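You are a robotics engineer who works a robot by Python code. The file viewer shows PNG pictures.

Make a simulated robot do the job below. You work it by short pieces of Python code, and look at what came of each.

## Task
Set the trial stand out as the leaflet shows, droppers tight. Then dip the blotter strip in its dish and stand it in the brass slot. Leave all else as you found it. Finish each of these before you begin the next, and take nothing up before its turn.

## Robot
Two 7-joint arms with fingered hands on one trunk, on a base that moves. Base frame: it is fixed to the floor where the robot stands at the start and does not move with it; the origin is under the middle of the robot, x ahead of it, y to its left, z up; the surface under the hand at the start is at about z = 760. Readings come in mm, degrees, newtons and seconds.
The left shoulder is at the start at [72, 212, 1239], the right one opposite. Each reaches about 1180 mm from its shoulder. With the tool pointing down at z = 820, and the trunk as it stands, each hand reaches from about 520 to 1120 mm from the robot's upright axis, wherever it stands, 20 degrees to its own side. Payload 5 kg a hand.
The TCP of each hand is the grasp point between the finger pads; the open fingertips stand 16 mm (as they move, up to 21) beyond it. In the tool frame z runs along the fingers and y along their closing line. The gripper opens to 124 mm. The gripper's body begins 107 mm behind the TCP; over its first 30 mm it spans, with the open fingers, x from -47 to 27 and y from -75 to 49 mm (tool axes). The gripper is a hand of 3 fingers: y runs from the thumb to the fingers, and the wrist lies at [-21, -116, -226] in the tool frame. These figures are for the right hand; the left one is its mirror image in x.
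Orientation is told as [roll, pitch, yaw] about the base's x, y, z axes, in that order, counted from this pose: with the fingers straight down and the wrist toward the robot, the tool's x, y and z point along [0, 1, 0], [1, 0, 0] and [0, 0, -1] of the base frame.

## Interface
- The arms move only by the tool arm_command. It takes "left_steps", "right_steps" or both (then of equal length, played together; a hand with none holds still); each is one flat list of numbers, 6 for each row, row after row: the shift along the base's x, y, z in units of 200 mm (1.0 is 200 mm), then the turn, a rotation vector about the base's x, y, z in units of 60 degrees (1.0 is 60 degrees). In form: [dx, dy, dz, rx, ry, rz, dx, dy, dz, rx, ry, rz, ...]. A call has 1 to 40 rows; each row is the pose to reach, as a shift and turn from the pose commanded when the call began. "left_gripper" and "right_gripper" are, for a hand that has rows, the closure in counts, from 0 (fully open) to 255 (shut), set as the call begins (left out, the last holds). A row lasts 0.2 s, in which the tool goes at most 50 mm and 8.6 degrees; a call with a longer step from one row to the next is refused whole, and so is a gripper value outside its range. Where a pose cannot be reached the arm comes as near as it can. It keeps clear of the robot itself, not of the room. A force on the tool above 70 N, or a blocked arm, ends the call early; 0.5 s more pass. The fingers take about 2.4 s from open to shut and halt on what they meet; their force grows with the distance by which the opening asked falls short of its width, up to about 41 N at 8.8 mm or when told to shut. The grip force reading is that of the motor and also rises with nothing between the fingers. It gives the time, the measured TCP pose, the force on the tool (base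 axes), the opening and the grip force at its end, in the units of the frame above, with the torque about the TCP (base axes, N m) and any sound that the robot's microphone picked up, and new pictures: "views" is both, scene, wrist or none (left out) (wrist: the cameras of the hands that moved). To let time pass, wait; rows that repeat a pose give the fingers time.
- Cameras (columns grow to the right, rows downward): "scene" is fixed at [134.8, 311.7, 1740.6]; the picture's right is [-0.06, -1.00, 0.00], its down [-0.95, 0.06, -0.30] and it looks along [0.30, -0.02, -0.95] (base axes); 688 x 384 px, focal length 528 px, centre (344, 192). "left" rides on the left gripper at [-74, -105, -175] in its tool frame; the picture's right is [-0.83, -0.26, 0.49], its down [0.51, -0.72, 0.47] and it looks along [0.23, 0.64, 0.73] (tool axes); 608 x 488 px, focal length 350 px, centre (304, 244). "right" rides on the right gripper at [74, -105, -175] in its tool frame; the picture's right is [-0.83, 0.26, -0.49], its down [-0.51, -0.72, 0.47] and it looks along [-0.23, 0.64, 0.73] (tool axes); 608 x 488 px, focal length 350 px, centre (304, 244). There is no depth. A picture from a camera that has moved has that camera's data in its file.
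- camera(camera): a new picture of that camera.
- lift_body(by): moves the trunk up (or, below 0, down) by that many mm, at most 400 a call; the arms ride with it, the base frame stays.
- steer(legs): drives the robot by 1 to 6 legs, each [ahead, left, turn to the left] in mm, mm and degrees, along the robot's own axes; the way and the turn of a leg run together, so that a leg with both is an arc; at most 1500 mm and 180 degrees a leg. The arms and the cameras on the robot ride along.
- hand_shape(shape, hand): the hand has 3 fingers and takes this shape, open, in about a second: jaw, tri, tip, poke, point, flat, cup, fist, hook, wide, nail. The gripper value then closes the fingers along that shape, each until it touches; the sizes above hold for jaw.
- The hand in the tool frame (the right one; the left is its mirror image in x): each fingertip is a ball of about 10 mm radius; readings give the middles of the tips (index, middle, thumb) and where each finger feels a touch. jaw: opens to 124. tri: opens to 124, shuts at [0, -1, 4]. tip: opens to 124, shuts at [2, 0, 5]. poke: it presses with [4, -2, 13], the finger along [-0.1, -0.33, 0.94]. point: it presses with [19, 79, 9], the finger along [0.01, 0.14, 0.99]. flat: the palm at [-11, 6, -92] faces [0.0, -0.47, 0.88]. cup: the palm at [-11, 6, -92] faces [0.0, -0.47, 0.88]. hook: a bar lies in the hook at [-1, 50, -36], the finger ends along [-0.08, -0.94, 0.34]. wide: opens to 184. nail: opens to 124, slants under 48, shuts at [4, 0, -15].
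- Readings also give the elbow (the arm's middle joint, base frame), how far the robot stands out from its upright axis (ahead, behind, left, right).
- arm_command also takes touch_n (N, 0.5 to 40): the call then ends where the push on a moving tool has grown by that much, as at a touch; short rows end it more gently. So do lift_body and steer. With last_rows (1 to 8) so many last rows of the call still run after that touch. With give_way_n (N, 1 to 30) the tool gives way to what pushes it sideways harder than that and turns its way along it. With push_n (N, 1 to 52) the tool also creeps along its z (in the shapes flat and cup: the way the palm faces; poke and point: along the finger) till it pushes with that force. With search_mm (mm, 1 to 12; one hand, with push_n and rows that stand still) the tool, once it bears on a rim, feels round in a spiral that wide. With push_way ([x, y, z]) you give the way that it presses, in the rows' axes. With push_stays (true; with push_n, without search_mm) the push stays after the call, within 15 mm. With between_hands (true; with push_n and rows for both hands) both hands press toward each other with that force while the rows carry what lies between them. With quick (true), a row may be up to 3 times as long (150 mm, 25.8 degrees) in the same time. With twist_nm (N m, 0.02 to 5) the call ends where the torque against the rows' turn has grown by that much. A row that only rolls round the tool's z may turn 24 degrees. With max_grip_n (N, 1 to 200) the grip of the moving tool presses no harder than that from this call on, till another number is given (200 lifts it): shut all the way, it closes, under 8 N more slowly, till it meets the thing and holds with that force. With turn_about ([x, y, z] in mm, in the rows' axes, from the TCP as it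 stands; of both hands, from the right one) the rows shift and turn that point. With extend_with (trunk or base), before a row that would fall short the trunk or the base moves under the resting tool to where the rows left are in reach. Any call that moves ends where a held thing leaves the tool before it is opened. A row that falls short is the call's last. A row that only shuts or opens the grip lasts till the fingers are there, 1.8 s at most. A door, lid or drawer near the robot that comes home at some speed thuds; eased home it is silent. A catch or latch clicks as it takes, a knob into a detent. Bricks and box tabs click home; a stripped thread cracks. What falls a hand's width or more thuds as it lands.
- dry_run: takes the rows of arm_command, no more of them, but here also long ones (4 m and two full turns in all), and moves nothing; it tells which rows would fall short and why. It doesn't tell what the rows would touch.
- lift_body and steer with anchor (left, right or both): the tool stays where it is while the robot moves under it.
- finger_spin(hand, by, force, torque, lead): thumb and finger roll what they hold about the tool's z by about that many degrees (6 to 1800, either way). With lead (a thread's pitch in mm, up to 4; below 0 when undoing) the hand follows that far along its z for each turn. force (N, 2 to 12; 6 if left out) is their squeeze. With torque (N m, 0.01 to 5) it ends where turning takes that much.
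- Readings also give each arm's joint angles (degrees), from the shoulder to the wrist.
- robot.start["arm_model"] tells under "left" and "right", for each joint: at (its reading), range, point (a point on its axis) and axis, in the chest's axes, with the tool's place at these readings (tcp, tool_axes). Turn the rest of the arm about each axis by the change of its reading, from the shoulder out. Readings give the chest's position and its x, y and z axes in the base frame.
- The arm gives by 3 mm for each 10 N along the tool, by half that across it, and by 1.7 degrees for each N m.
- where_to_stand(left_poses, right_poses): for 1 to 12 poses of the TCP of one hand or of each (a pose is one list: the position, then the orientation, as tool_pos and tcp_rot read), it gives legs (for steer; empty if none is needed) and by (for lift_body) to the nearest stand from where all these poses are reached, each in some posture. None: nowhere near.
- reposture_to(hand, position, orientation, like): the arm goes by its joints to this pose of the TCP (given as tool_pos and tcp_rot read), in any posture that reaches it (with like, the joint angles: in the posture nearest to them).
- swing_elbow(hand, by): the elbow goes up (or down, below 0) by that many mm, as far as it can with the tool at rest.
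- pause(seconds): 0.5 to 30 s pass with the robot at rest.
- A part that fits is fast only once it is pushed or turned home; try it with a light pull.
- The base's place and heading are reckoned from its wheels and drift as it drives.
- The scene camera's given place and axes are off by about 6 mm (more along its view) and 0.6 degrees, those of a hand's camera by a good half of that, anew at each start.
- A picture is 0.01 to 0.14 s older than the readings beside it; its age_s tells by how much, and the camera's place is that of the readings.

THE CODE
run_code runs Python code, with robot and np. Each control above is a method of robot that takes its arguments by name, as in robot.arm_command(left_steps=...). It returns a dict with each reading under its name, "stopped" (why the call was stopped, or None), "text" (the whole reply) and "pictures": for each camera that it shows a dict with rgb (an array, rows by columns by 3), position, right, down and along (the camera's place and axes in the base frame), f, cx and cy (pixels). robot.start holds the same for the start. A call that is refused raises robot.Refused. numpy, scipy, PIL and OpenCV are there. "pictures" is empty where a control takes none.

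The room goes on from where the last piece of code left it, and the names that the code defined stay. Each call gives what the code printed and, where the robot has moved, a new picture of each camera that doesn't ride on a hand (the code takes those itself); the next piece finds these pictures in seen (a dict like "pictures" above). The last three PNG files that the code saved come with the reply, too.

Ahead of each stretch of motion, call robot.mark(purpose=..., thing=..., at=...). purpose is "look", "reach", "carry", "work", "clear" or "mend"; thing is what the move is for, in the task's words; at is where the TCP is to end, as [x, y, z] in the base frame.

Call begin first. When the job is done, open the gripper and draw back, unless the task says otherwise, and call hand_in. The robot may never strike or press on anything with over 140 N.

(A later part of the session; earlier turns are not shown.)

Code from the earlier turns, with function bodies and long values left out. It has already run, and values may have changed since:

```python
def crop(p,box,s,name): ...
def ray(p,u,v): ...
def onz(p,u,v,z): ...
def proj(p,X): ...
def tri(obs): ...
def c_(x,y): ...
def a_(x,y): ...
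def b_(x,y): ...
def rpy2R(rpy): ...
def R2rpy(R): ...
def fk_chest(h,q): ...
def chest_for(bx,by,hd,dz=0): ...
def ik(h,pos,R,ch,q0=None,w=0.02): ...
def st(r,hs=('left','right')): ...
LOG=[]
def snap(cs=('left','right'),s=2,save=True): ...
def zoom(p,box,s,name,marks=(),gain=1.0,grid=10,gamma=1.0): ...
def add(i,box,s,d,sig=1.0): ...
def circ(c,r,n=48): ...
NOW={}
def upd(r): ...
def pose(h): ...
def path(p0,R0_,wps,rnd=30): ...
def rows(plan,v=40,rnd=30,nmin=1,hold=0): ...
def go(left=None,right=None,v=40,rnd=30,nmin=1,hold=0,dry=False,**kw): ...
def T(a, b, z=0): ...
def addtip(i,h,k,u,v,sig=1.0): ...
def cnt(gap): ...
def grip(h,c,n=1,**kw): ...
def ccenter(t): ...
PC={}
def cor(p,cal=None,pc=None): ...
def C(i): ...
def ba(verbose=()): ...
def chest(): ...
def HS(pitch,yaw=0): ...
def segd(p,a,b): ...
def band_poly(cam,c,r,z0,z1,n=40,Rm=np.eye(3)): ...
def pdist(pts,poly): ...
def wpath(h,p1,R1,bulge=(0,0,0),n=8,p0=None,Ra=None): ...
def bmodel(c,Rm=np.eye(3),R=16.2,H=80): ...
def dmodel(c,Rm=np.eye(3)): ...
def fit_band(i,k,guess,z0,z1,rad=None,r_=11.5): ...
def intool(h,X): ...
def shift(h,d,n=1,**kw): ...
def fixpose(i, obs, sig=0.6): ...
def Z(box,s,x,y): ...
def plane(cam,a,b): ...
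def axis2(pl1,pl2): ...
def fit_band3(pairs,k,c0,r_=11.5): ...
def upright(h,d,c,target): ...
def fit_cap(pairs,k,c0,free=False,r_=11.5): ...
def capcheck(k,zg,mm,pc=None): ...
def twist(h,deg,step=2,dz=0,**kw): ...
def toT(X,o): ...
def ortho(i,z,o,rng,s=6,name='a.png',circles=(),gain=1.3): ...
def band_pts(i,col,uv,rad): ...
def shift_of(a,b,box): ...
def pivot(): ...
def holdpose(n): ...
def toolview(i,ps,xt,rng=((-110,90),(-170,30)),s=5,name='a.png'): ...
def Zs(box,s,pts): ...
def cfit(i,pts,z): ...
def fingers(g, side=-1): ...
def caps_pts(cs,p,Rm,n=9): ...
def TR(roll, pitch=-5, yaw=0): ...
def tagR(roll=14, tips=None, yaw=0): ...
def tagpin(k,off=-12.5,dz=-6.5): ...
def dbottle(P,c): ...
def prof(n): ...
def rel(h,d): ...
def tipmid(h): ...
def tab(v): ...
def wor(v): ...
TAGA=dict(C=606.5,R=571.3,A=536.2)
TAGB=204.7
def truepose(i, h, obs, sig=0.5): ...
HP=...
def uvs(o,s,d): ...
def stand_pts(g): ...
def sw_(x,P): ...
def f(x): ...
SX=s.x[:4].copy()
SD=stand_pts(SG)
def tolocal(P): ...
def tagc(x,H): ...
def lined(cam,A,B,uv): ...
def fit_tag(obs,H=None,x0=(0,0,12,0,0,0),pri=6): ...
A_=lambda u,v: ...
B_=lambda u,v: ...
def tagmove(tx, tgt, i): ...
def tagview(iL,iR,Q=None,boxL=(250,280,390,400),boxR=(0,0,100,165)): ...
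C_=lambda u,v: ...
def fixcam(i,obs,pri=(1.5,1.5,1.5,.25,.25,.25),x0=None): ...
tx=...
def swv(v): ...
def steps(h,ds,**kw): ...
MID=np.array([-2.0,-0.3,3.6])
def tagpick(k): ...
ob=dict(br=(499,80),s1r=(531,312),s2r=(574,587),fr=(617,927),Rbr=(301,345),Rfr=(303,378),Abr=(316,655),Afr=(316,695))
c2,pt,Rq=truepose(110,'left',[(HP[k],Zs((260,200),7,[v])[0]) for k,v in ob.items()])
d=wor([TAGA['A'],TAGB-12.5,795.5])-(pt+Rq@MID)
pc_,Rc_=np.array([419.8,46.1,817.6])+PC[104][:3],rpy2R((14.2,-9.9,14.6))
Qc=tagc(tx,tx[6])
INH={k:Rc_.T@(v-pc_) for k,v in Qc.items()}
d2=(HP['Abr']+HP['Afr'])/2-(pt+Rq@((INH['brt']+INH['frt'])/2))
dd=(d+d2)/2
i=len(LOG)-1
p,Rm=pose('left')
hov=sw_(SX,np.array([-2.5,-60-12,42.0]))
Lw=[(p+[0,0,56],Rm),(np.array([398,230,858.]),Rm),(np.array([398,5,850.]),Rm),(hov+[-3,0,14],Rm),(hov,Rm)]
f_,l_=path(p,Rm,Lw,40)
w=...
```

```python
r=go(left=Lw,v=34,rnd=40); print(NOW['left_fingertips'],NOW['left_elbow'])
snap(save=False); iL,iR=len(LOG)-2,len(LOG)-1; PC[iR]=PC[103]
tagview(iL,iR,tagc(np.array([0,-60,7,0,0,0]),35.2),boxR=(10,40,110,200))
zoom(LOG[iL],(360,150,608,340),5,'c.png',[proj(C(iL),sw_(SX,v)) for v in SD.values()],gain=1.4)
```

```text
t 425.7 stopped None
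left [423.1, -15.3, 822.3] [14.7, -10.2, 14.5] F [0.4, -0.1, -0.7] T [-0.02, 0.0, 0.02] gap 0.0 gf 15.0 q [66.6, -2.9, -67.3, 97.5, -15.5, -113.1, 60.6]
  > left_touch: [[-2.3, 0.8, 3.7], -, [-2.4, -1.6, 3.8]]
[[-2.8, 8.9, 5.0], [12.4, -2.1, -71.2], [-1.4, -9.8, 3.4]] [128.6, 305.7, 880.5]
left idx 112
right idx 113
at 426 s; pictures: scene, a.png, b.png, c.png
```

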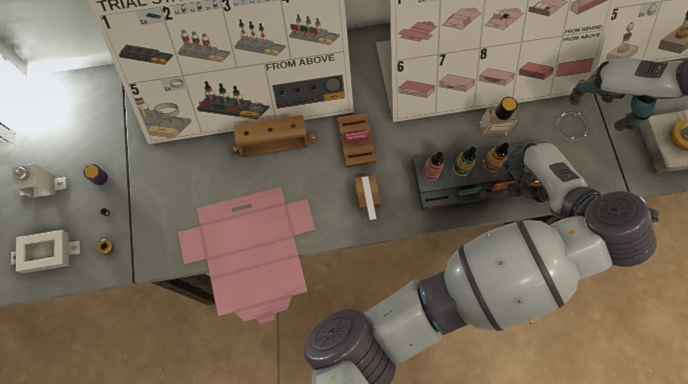

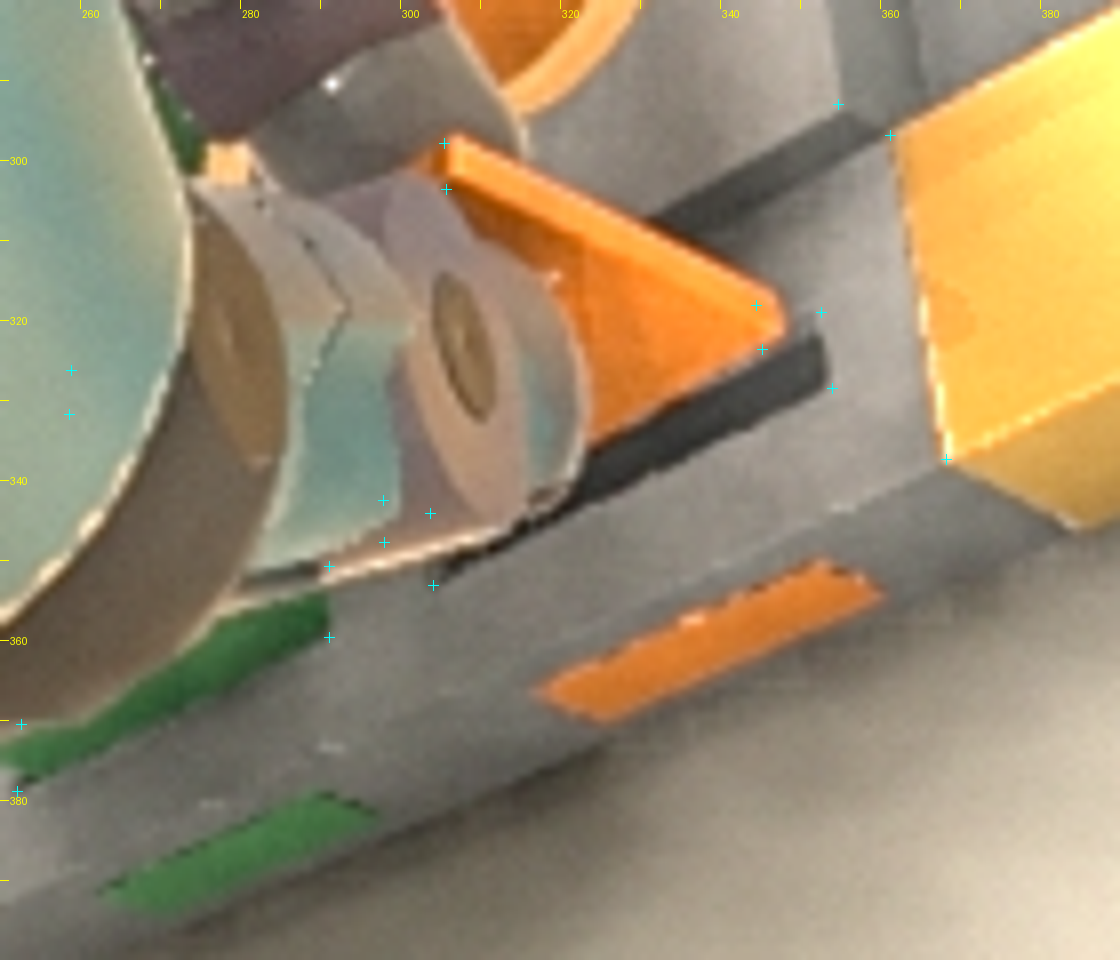

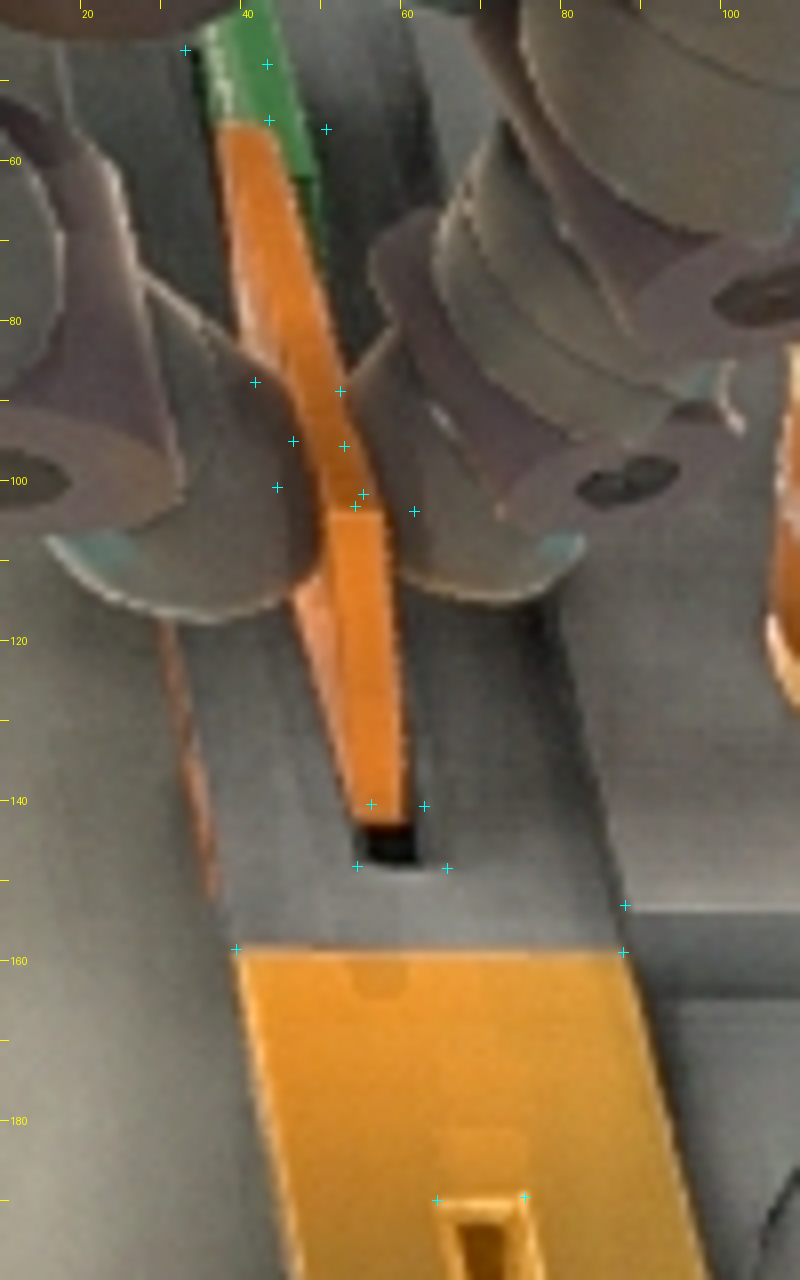

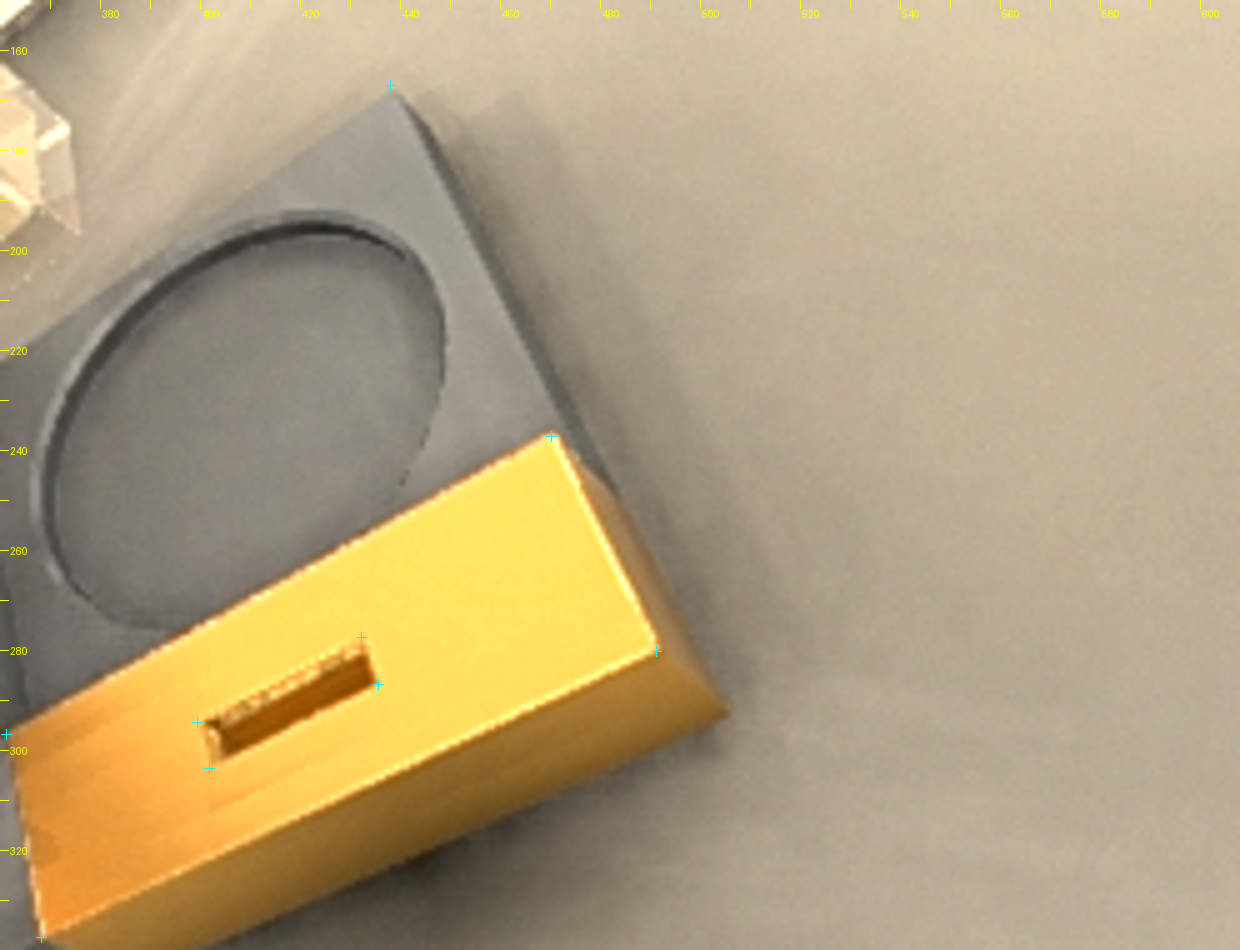

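```python
B2=lambda u,v:Zs((10,40),8,[(u,v)])[0]
fixcam(112,dict(bBL=A_(893,133),bFL=A_(950,462),bBR=C_(552,432),bFR=C_(661,652),s3FR=A_(832,388),qFR=C_(380,685),qFL=C_(212,765),pBR=C_(397,90),uFR=A_(843,112)))
fixcam(113,dict(bFL=B2(236,948),bBL=B2(623,951),s3FR=B2(358,866),qFL=B2(440,1200),qBL=B2(530,1195),uFR=B2(625,910)),pri=(.5,.5,.5,.05,.05,.05),x0=PC[103])
tx=fit_tag([(112,'brt',A_(455,132)),(112,'frt',A_(452,175)),(112,'brb',A_(780,291)),(112,'frb',A_(788,335)),(112,'frb-flb',A_(592,445)),
 (113,'flt',B2(218,123)),(113,'blt',B2(274,128)),(113,'frt',B2(327,509)),(113,'brt',B2(385,512)),(113,'frb',B2(355,823)),(113,'brb',B2(406,824)),(113,'frb-flb',B2(293,600))],x0=(0,-60,7,0,0,0))
print(tolocal(pose('left')[0]+PC[112][:3]))
p1_,R1_=tagmove(tx,(0,-60,3),112); print(p1_-pose('left')[0],R2rpy(R1_))
```

```text
112 [-0.07  0.25  0.01 -0.02 -0.24  0.  ] [ 0.1  0.3 -0.1 -0.3  0.5  0.9 -0.3 -0.1  0.3  0.   0.1 -0.  -0.   0.7 -0.7 -0.6 -0.2 -1. ]
113 [-0.64 -0.49 -0.02 -0.06  0.04  0.07] [ 0.2  0.1  0.1  0.2  0.1 -0.  -0.2 -0.  -0.4  0.2  0.1 -0.6]
tag bottom centre [ -2.73 -64.71   9.55] rot(roll,pitch,yaw) [-1.29 -0.78  2.04] H 35.48939072708889 sd [0.18 0.32 0.37 0.41 0.33 0.33 0.32] res [-0.4 -0.3  0.5  0.2  0.1 -0.1  0.  -0.1  0.4 -0.1 -0.2  0.2  0.1 -0.2 -0.   0.1  0.  -0.2 -0.1  0.2 -0.2 -0.1]
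[ -3.67 -74.13  42.71]
[ 2.39  4.27 -6.76] [16.1  -9.59 12.22]
at 426 s; pictures: none, as the robot has not moved
```

```python
r=go(left=[(p1_,R1_)],v=10); print(NOW['left_fingertips'])
snap(save=False); iL,iR=len(LOG)-2,len(LOG)-1; PC[iR]=PC[113]; PC[iL]=PC[112]
tagview(iL,iR,tagc(np.array([0,-60,3,0,0,0]),35.3),boxR=(10,40,110,200))
zoom(LOG[iL],(360,150,608,340),5,'c.png',[proj(C(iL),sw_(SX,v)) for v in SD.values()],gain=1.4)
```

```text
t 429.2 stopped None
left [427.1, -9.8, 814.0] [15.6, -9.5, 12.3] F [-0.1, 0.0, -0.7] T [0.01, 0.0, -0.01] gap 0.7 gf 13.9 q [68.0, -1.4, -68.5, 97.3, -12.5, -111.6, 60.4]
  > left_touch: [[-1.9, 2.3, 3.4], -, [-2.0, -2.6, 3.7]]
[[-2.8, 8.9, 5.0], [12.4, -2.1, -71.2], [-1.4, -9.8, 3.4]]
left idx 114
right idx 115
at 430 s; pictures: scene, a.png, b.png, c.png
```

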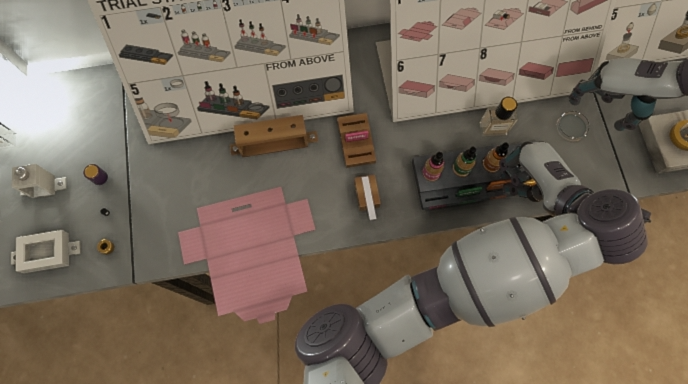

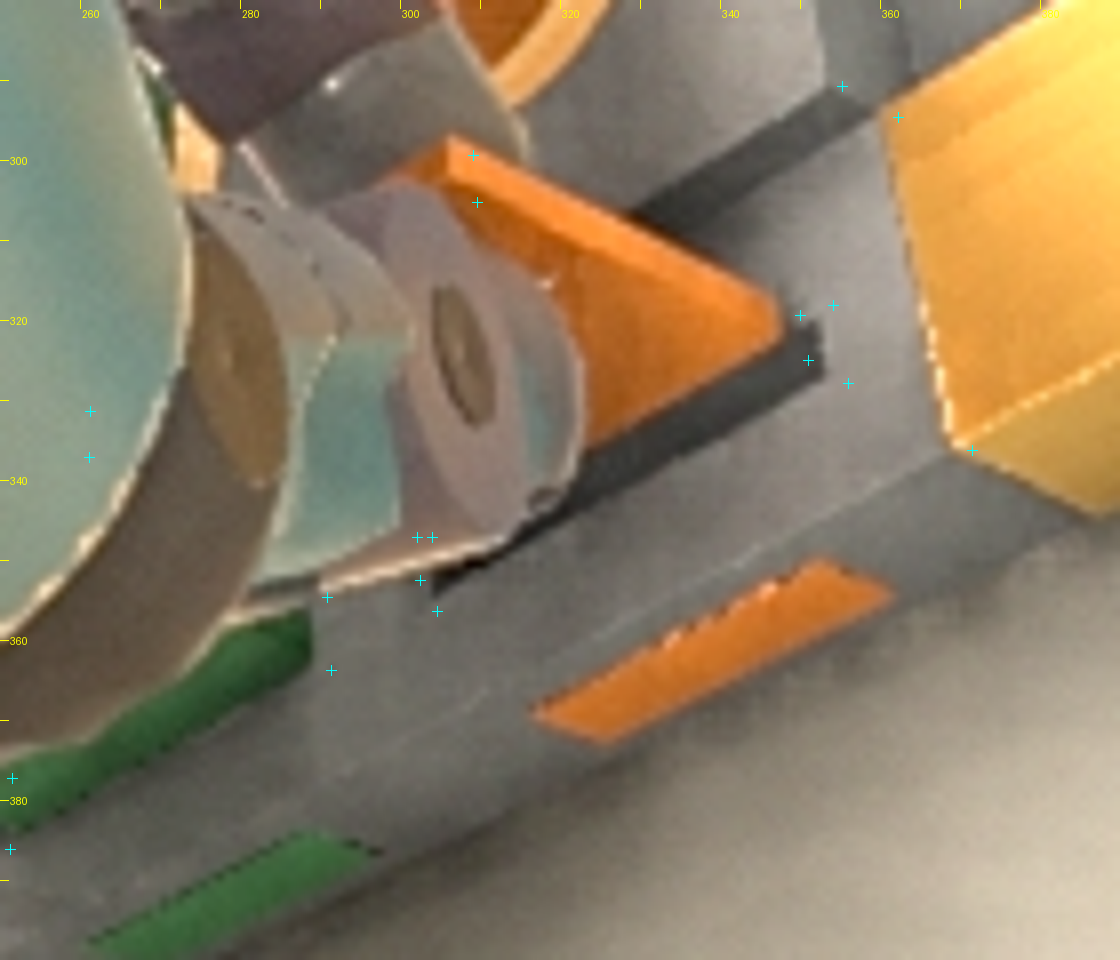

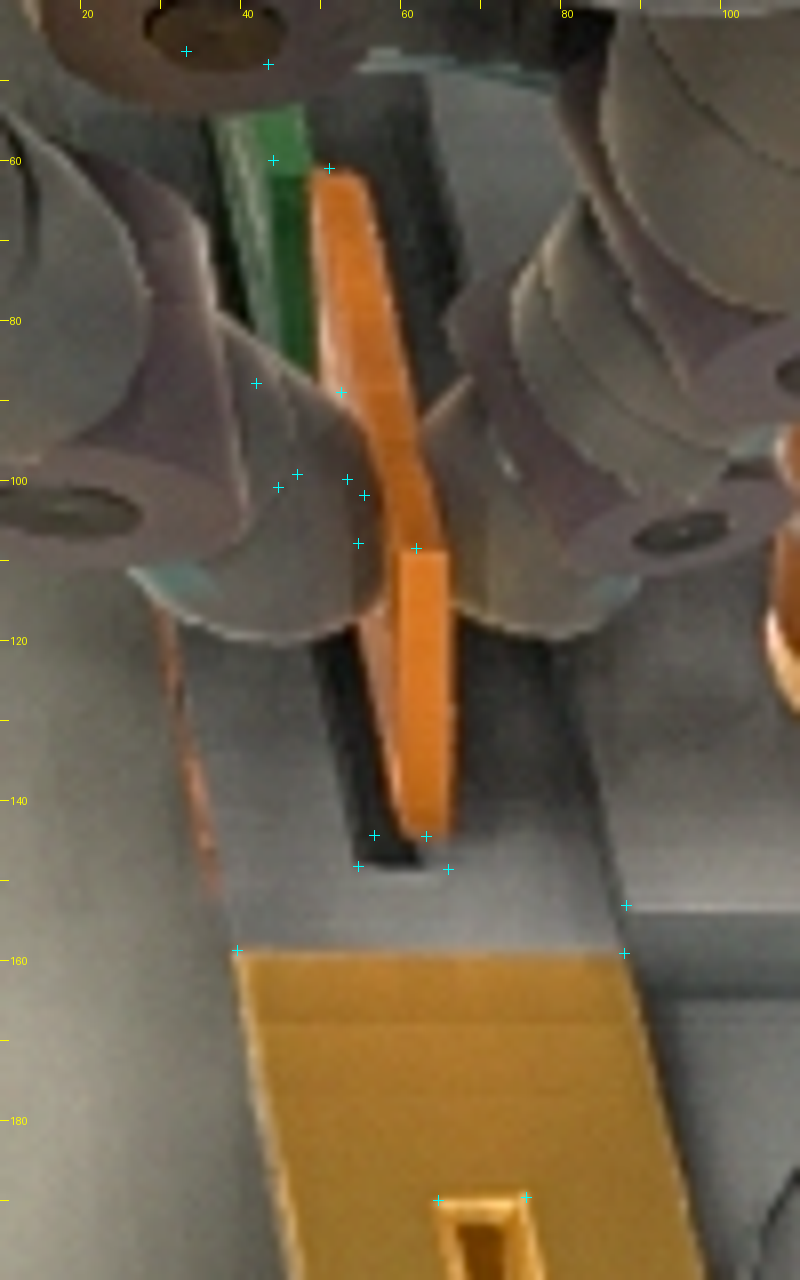

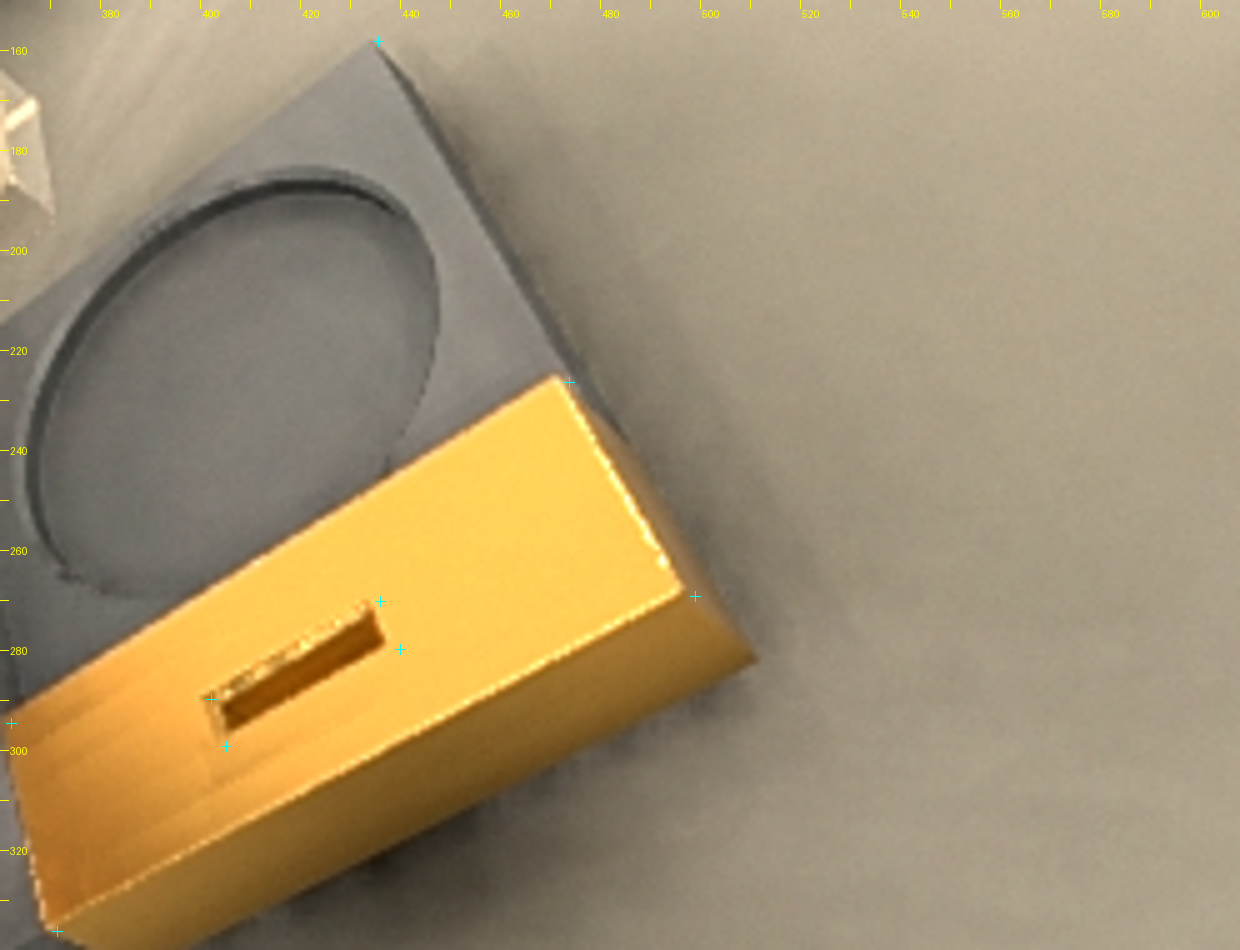

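```python
fixcam(114,dict(bBL=A_(880,107),bFL=A_(955,445),bBR=C_(557,375),bFR=C_(686,591),s3FR=A_(829,376),qFR=C_(386,641),qFL=C_(222,738),pBR=C_(374,42),uFR=A_(826,85),s3FL=A_(427,604)))
tx=fit_tag([(114,'brt',A_(450,133)),(114,'frt',A_(448,180)),(114,'brb',A_(776,294)),(114,'frb',A_(785,338)),(114,'frb-flb',A_(592,447)),
 (115,'flt',B2(311,168)),(115,'blt',B2(364,174)),(115,'frt',B2(396,548)),(115,'brt',B2(449,552)),(115,'frb',B2(403,837)),(115,'brb',B2(452,839)),(115,'frb-flb',B2(357,630))],x0=(0,-60,3,0,0,0))
print(tolocal(pose('left')[0]+PC[114][:3]))
```

```text
114 [-0.54 -0.27 -1.13 -0.03 -0.26 -0.  ] [ 0.4  0.4  0.1 -0.3  0.3  0.3 -0.6 -0.2  0.5 -0.1  0.7  0.5 -1.1  0.5 -0.8 -1.   0.2 -0.8 -0.4  0.1]
tag bottom centre [  2.33 -58.81   1.84] rot(roll,pitch,yaw) [-0.34  0.44 -0.22] H 35.26093269591629 sd [0.2  0.33 0.39 0.5  0.38 0.36 0.37] res [ 0.3 -0.1  0.9 -0.2  0.3 -0.   0.1  0.   0.4 -0.2 -0.1  0.1  0.2 -0.4 -0.6  0.2 -0.4 -0.1 -0.5  0.2 -0.5 -0.3]
[  0.37 -69.55  33.26]
at 430 s; pictures: none, as the robot has not moved
```

```python
z0=pose('left')[0][2]
r=steps('left',[swv([-2.2,-1.1,0.3])]+[swv([-2.2,-1.1,-z]) for z in np.arange(1.0,17.1,1.6)],touch_n=3)
print('sunk',z0-pose('left')[0][2])
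snap(save=False); iL,iR=len(LOG)-2,len(LOG)-1; PC[iR]=PC[113]; PC[iL]=PC[114]
tagview(iL,iR,tagc(np.array([0,-60,-12,0,0,0]),35.3),boxR=(10,40,110,200))
```

```text
t 434.8 stopped stopped in row 12 (left hand): the force on the tool changed by as much as was asked; the commanded pose now lies on the row's line, as far along as the tool got
left [424.8, -10.2, 800.5] [15.6, -9.5, 12.3] F [0.9, -1.0, 0.8] T [0.01, -0.04, 0.01] gap 0.3 gf 13.7 q [67.0, -1.2, -68.9, 96.7, -13.2, -110.5, 61.0]
[[-2.8, 8.9, 5.0], [12.4, -2.1, -71.2], [-0.7, -10.1, 3.2]] [[-2.1, 1.3, 4.3], None, [-2.3, -2.7, 4.0]] []
sunk 13.5
left idx 116
right idx 117
at 435 s; pictures: scene, a.png, b.png
```

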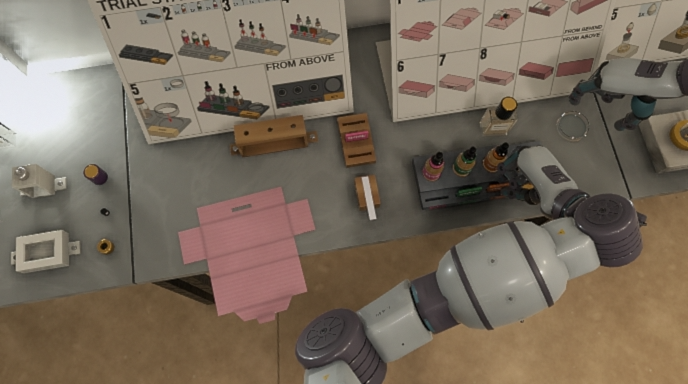

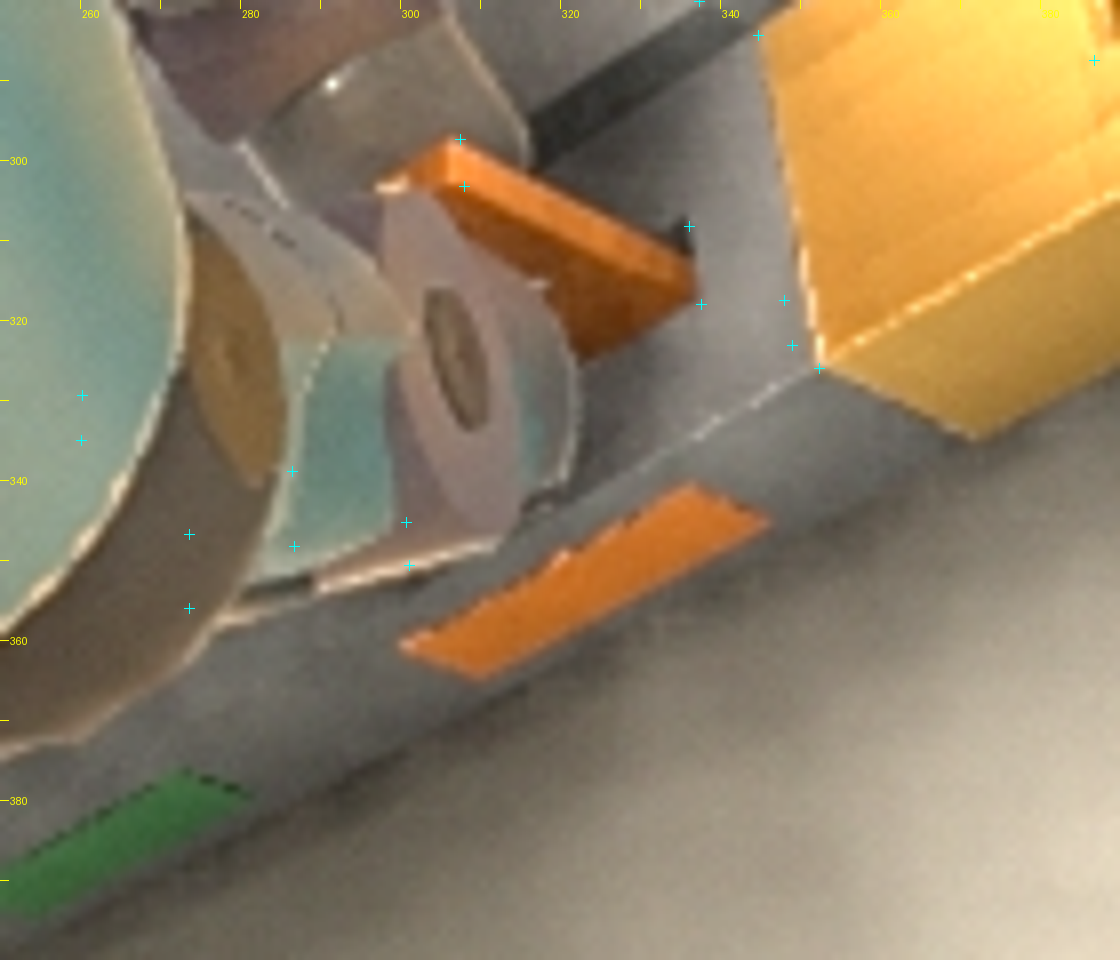

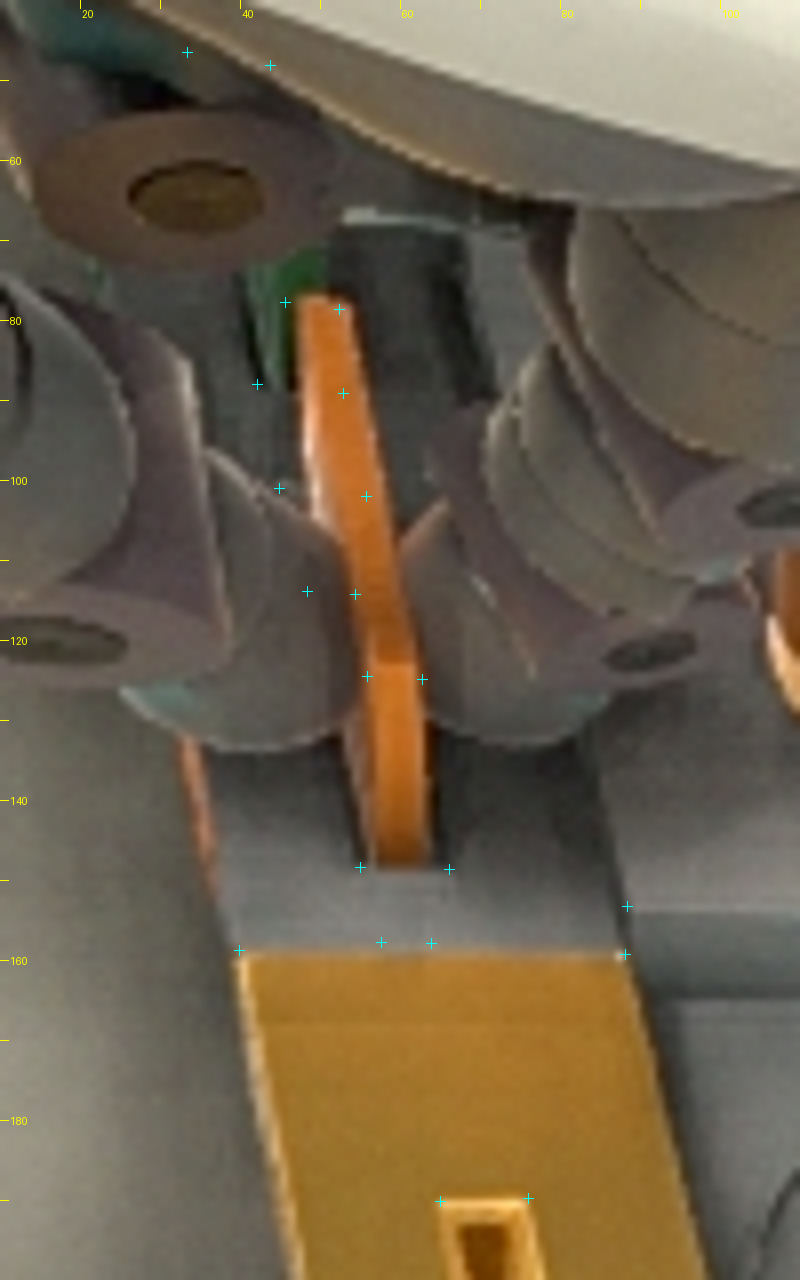

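```python
p,Rm=pose('left'); RT2=rpy2R((15,-9.7,13.4))
robot.mark(purpose='clear',thing='amber name tag',at=[float(v) for v in p+swv([-2,0,24])])
r=steps('left',[(0,0,0),(0,0,0),swv([0,0,5]),swv([0,0,14]),swv([-2,0,24])],left_gripper=cnt(11))
snap(['right'],save=False); PC[len(LOG)-1]=PC[113]
zoom(LOG[-1],(10,0,110,165),8,'b.png',[proj(C(len(LOG)-1),v) for v in tagc(np.array([0,-60,-12,0,0,0]),35.2).values()],gain=2.2,gamma=0.85)
pA=tagpick('R')
robot.mark(purpose='reach',thing='rose name tag',at=[float(v) for v in pA])
Lw=[(np.array([398,35,846.]),RT2),(np.array([400,228,858.]),RT2),(pA+[-10,-2,50],RT2),(pA+[0,0,25],RT2)]
r=go(left=Lw,v=42,rnd=45); print(NOW['left_fingertips'])
snap(['left'],save=False); i=len(LOG)-1
zoom(LOG[i],(260,250,400,430),7,'a.png',[proj(C(i),v) for v in HP.values()],gain=1.3)
```

```text
t 437.7 stopped None
left [421.5, -9.8, 826.2] [15.5, -9.5, 12.3] F [-1.0, -0.3, 0.3] T [0.02, 0.06, -0.01] gap 10.4 gf 0.0 q [67.8, -1.7, -67.9, 98.7, -13.1, -112.9, 59.4]
[[-3.6, 15.1, 6.2], [11.9, -4.6, -58.6], [-0.4, -17.3, 2.2]] None []
right idx 118
t 440.9 stopped None
left [546.7, 255.7, 821.7] [15.4, -9.5, 13.3] F [0.6, 0.5, 0.0] T [-0.02, -0.01, 0.01] gap 10.4 gf 0.0 q [65.7, 17.5, -48.6, 99.6, -5.5, -94.4, 45.5]
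[[-3.6, 15.1, 6.2], [12.3, -3.7, -57.0], [-0.4, -17.3, 2.2]]
left idx 119
at 441 s; pictures: scene, b.png, a.png
```

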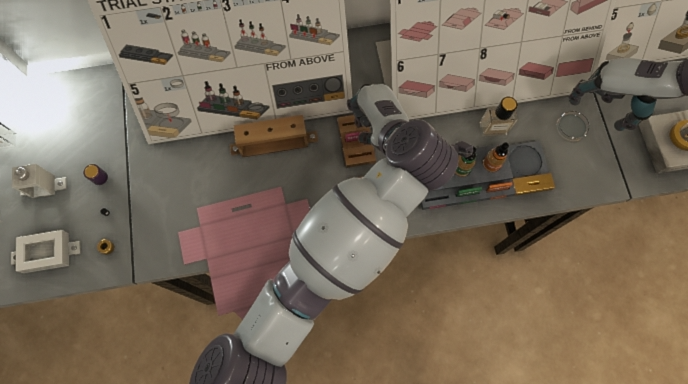

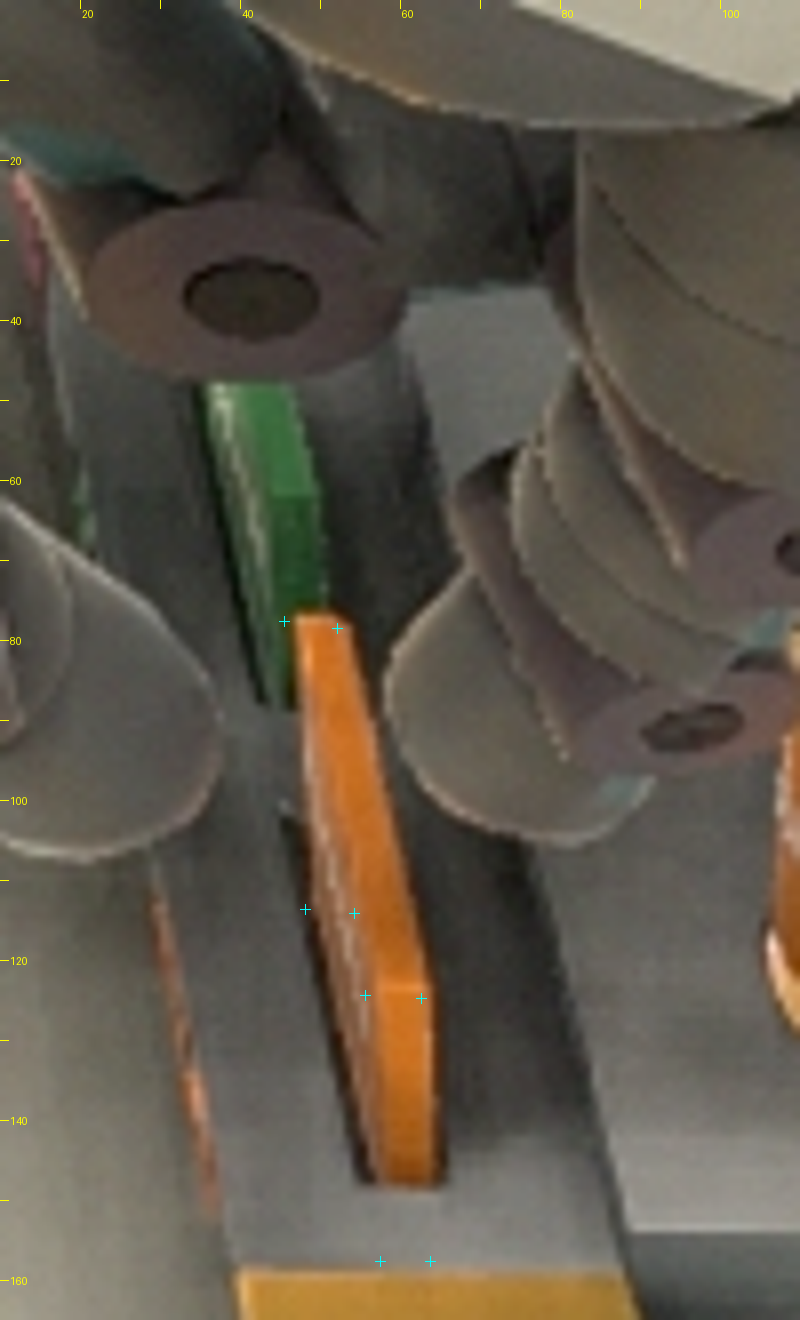

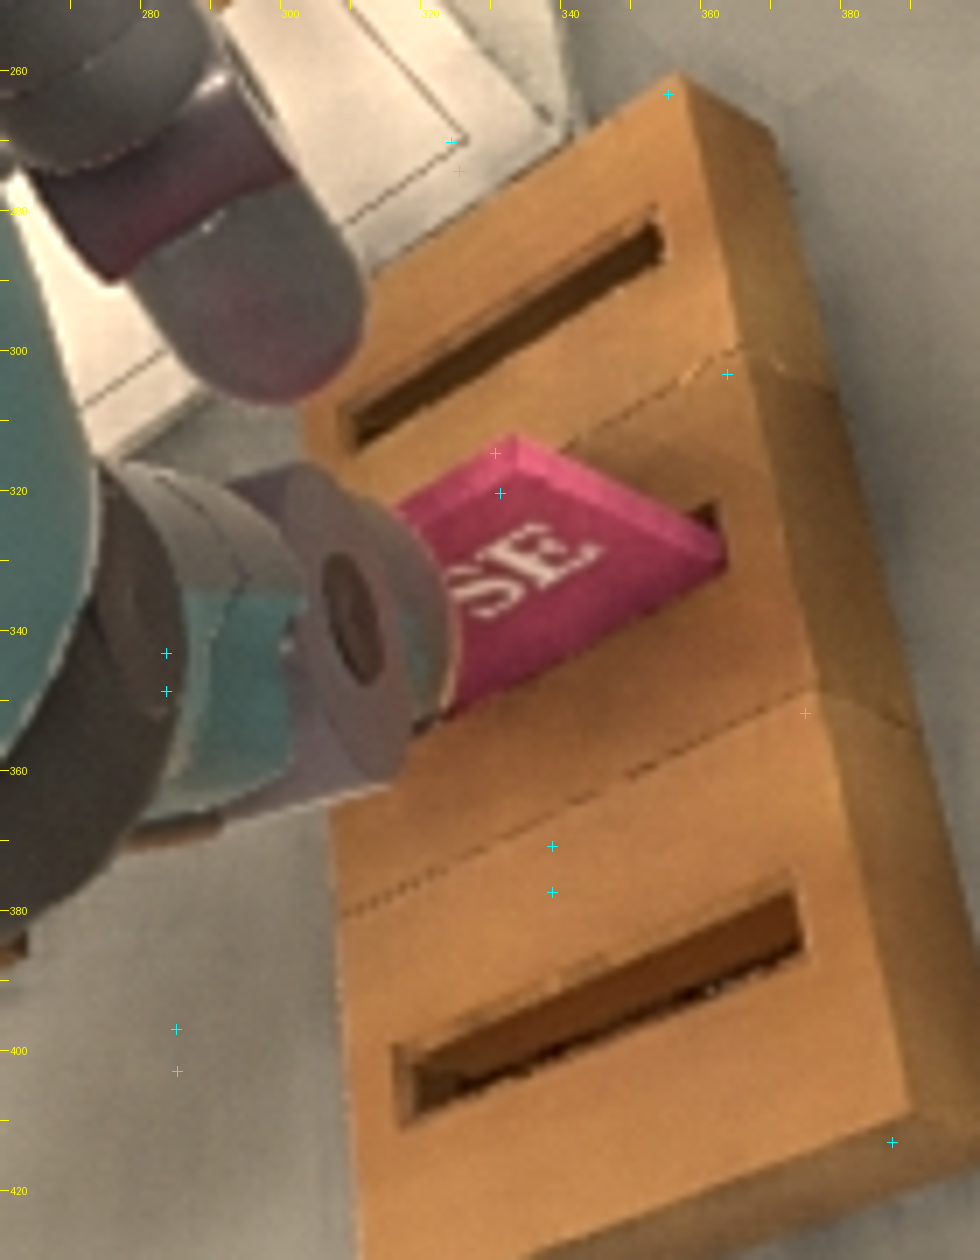

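```python
ob=dict(br=(680,72),s1r=(742,350),s2r=(820,688),fr=(912,1112),Rbr=(515,433),Rfr=(520,473))
c2,pt,Rq=truepose(119,'left',[(HP[k],Zs((260,250),7,[v])[0]) for k,v in ob.items()])
d=(HP['Rbr']+HP['Rfr'])/2-(pt+Rq@((INH['brt']+INH['frt'])/2)); print(tab(d), tab(wor([TAGA['R'],TAGB-12.5,795.5])-(pt+Rq@MID)))
d=d+wor([0,1,-1])
p,Rm=pose('left')
r=go(left=[(p+[d[0],d[1],-8],Rm),(p+d,Rm)],v=8,touch_n=3)
snap(['left'],save=False); i=len(LOG)-1
zoom(LOG[i],(260,230,400,410),7,'a.png',[proj(C(i),v) for v in HP.values()],gain=1.3)
```

```text
corr [-1.41  1.27  1.04  0.04  0.2   0.04] res [ 0.2  0.4  0.   0.4  0.3  0.1 -0.   0.  -0.3 -0.3 -0.3 -0.5] tcp err [-1.9  1.4  0.8]
[  0.26  -3.72 -20.85] [  0.8   -1.69 -23.02]
t 444.8 stopped None
left [546.2, 250.9, 800.2] [15.4, -9.5, 13.3] F [0.2, -0.4, -1.0] T [0.01, -0.01, 0.03] gap 10.4 gf 0.2 q [64.9, 17.4, -49.8, 98.2, -6.3, -92.6, 47.0]
left idx 120
at 445 s; pictures: scene, a.png
```

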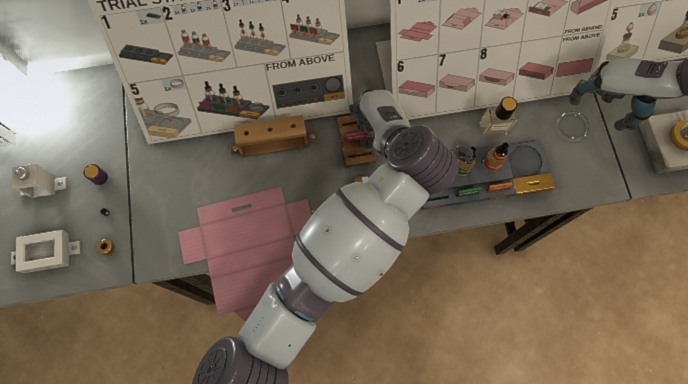

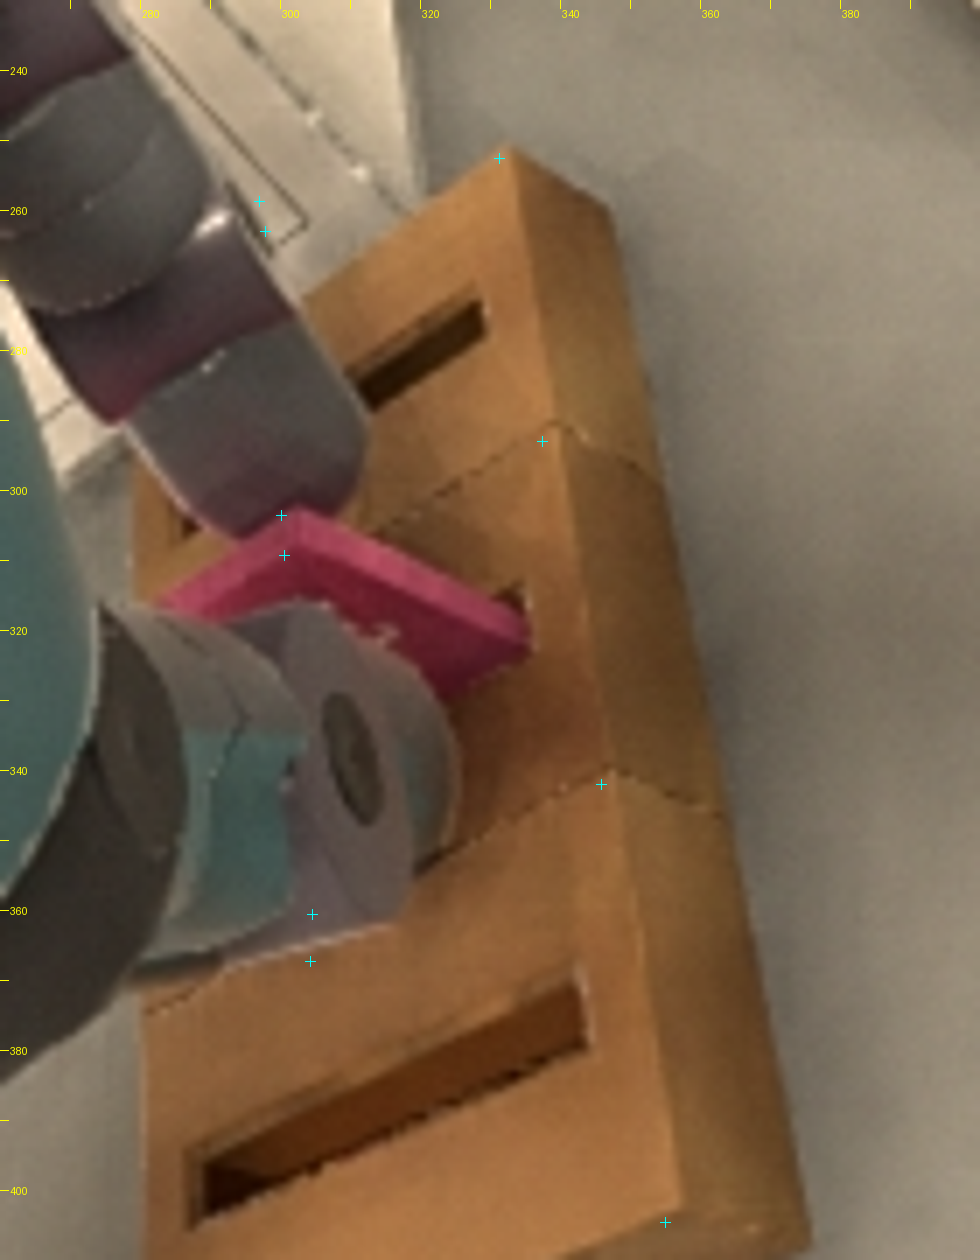

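```python
r=shift('left',(0,0,0),n=3,left_gripper=255,max_grip_n=14)
p,Rm=pose('left')
hov=sw_(SX,np.array([-2.0,60-13,42.0]))
robot.mark(purpose='carry',thing='rose name tag',at=[float(v) for v in hov+[1,0,-20]])
Lw=[(p+[0,0,50],Rm),(np.array([400,232,852.]),Rm),(np.array([396,135,846.]),Rm),(hov+[-3,0,12],Rm),(hov,Rm)]
f_,l_=path(p,Rm,Lw,40); w=99
for t in np.linspace(0,l_,80):
    p_,R_=f_(t); P,Rr=caps_pts(fingers(0),p_,R_); w=min(w,min((dbottle(P,sw_(SX,np.array([51.3,b,0])))-Rr).min() for b in(60,0,-60)))
print('min clear',w)
if NOW['left_finger_force']>8 and w>4:
    r=go(left=Lw,v=32,rnd=40); print(NOW['left_fingertips'],NOW['left_elbow'])
    snap(save=False); iL,iR=len(LOG)-2,len(LOG)-1; PC[iR]=PC[113]
    tagview(iL,iR,tagc(np.array([0,60,7,0,0,0]),35.2),boxR=(0,0,100,160))
    zoom(LOG[iL],(360,150,608,340),5,'c.png',[proj(C(iL),sw_(SX,v)) for v in SD.values()],gain=1.4)
```

```text
t 448.7 stopped None
left [546.7, 251.4, 801.7] [15.4, -9.6, 13.4] F [1.1, -0.4, 0.2] T [-0.03, 0.02, 0.04] gap 0.0 gf 14.4 q [65.0, 17.4, -49.8, 98.2, -6.3, -92.7, 47.0]
[[-5.1, 7.8, 6.3], [11.9, -4.1, -65.4], [-0.8, -9.7, 2.6]] [[-4.3, 1.1, 3.7], None, [-2.7, -2.9, 4.3]] []
min clear 11.56551953702898
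t 452.2 stopped None
left [412.5, 106.1, 820.7] [15.5, -9.5, 13.3] F [-0.9, 0.3, -0.3] T [0.01, 0.02, 0.0] gap 0.0 gf 13.7 q [60.6, 8.6, -59.7, 110.2, -16.3, -110.7, 52.0]
  > left_touch: [[-4.0, 0.1, 4.5], -, [-2.4, -3.8, 4.2]]
[[-5.1, 7.8, 6.3], [12.0, -3.8, -71.0], [-0.8, -9.7, 2.6]] [85.1, 397.3, 848.0]
left idx 121
right idx 122
at 453 s; pictures: scene, a.png, b.png, c.png
```

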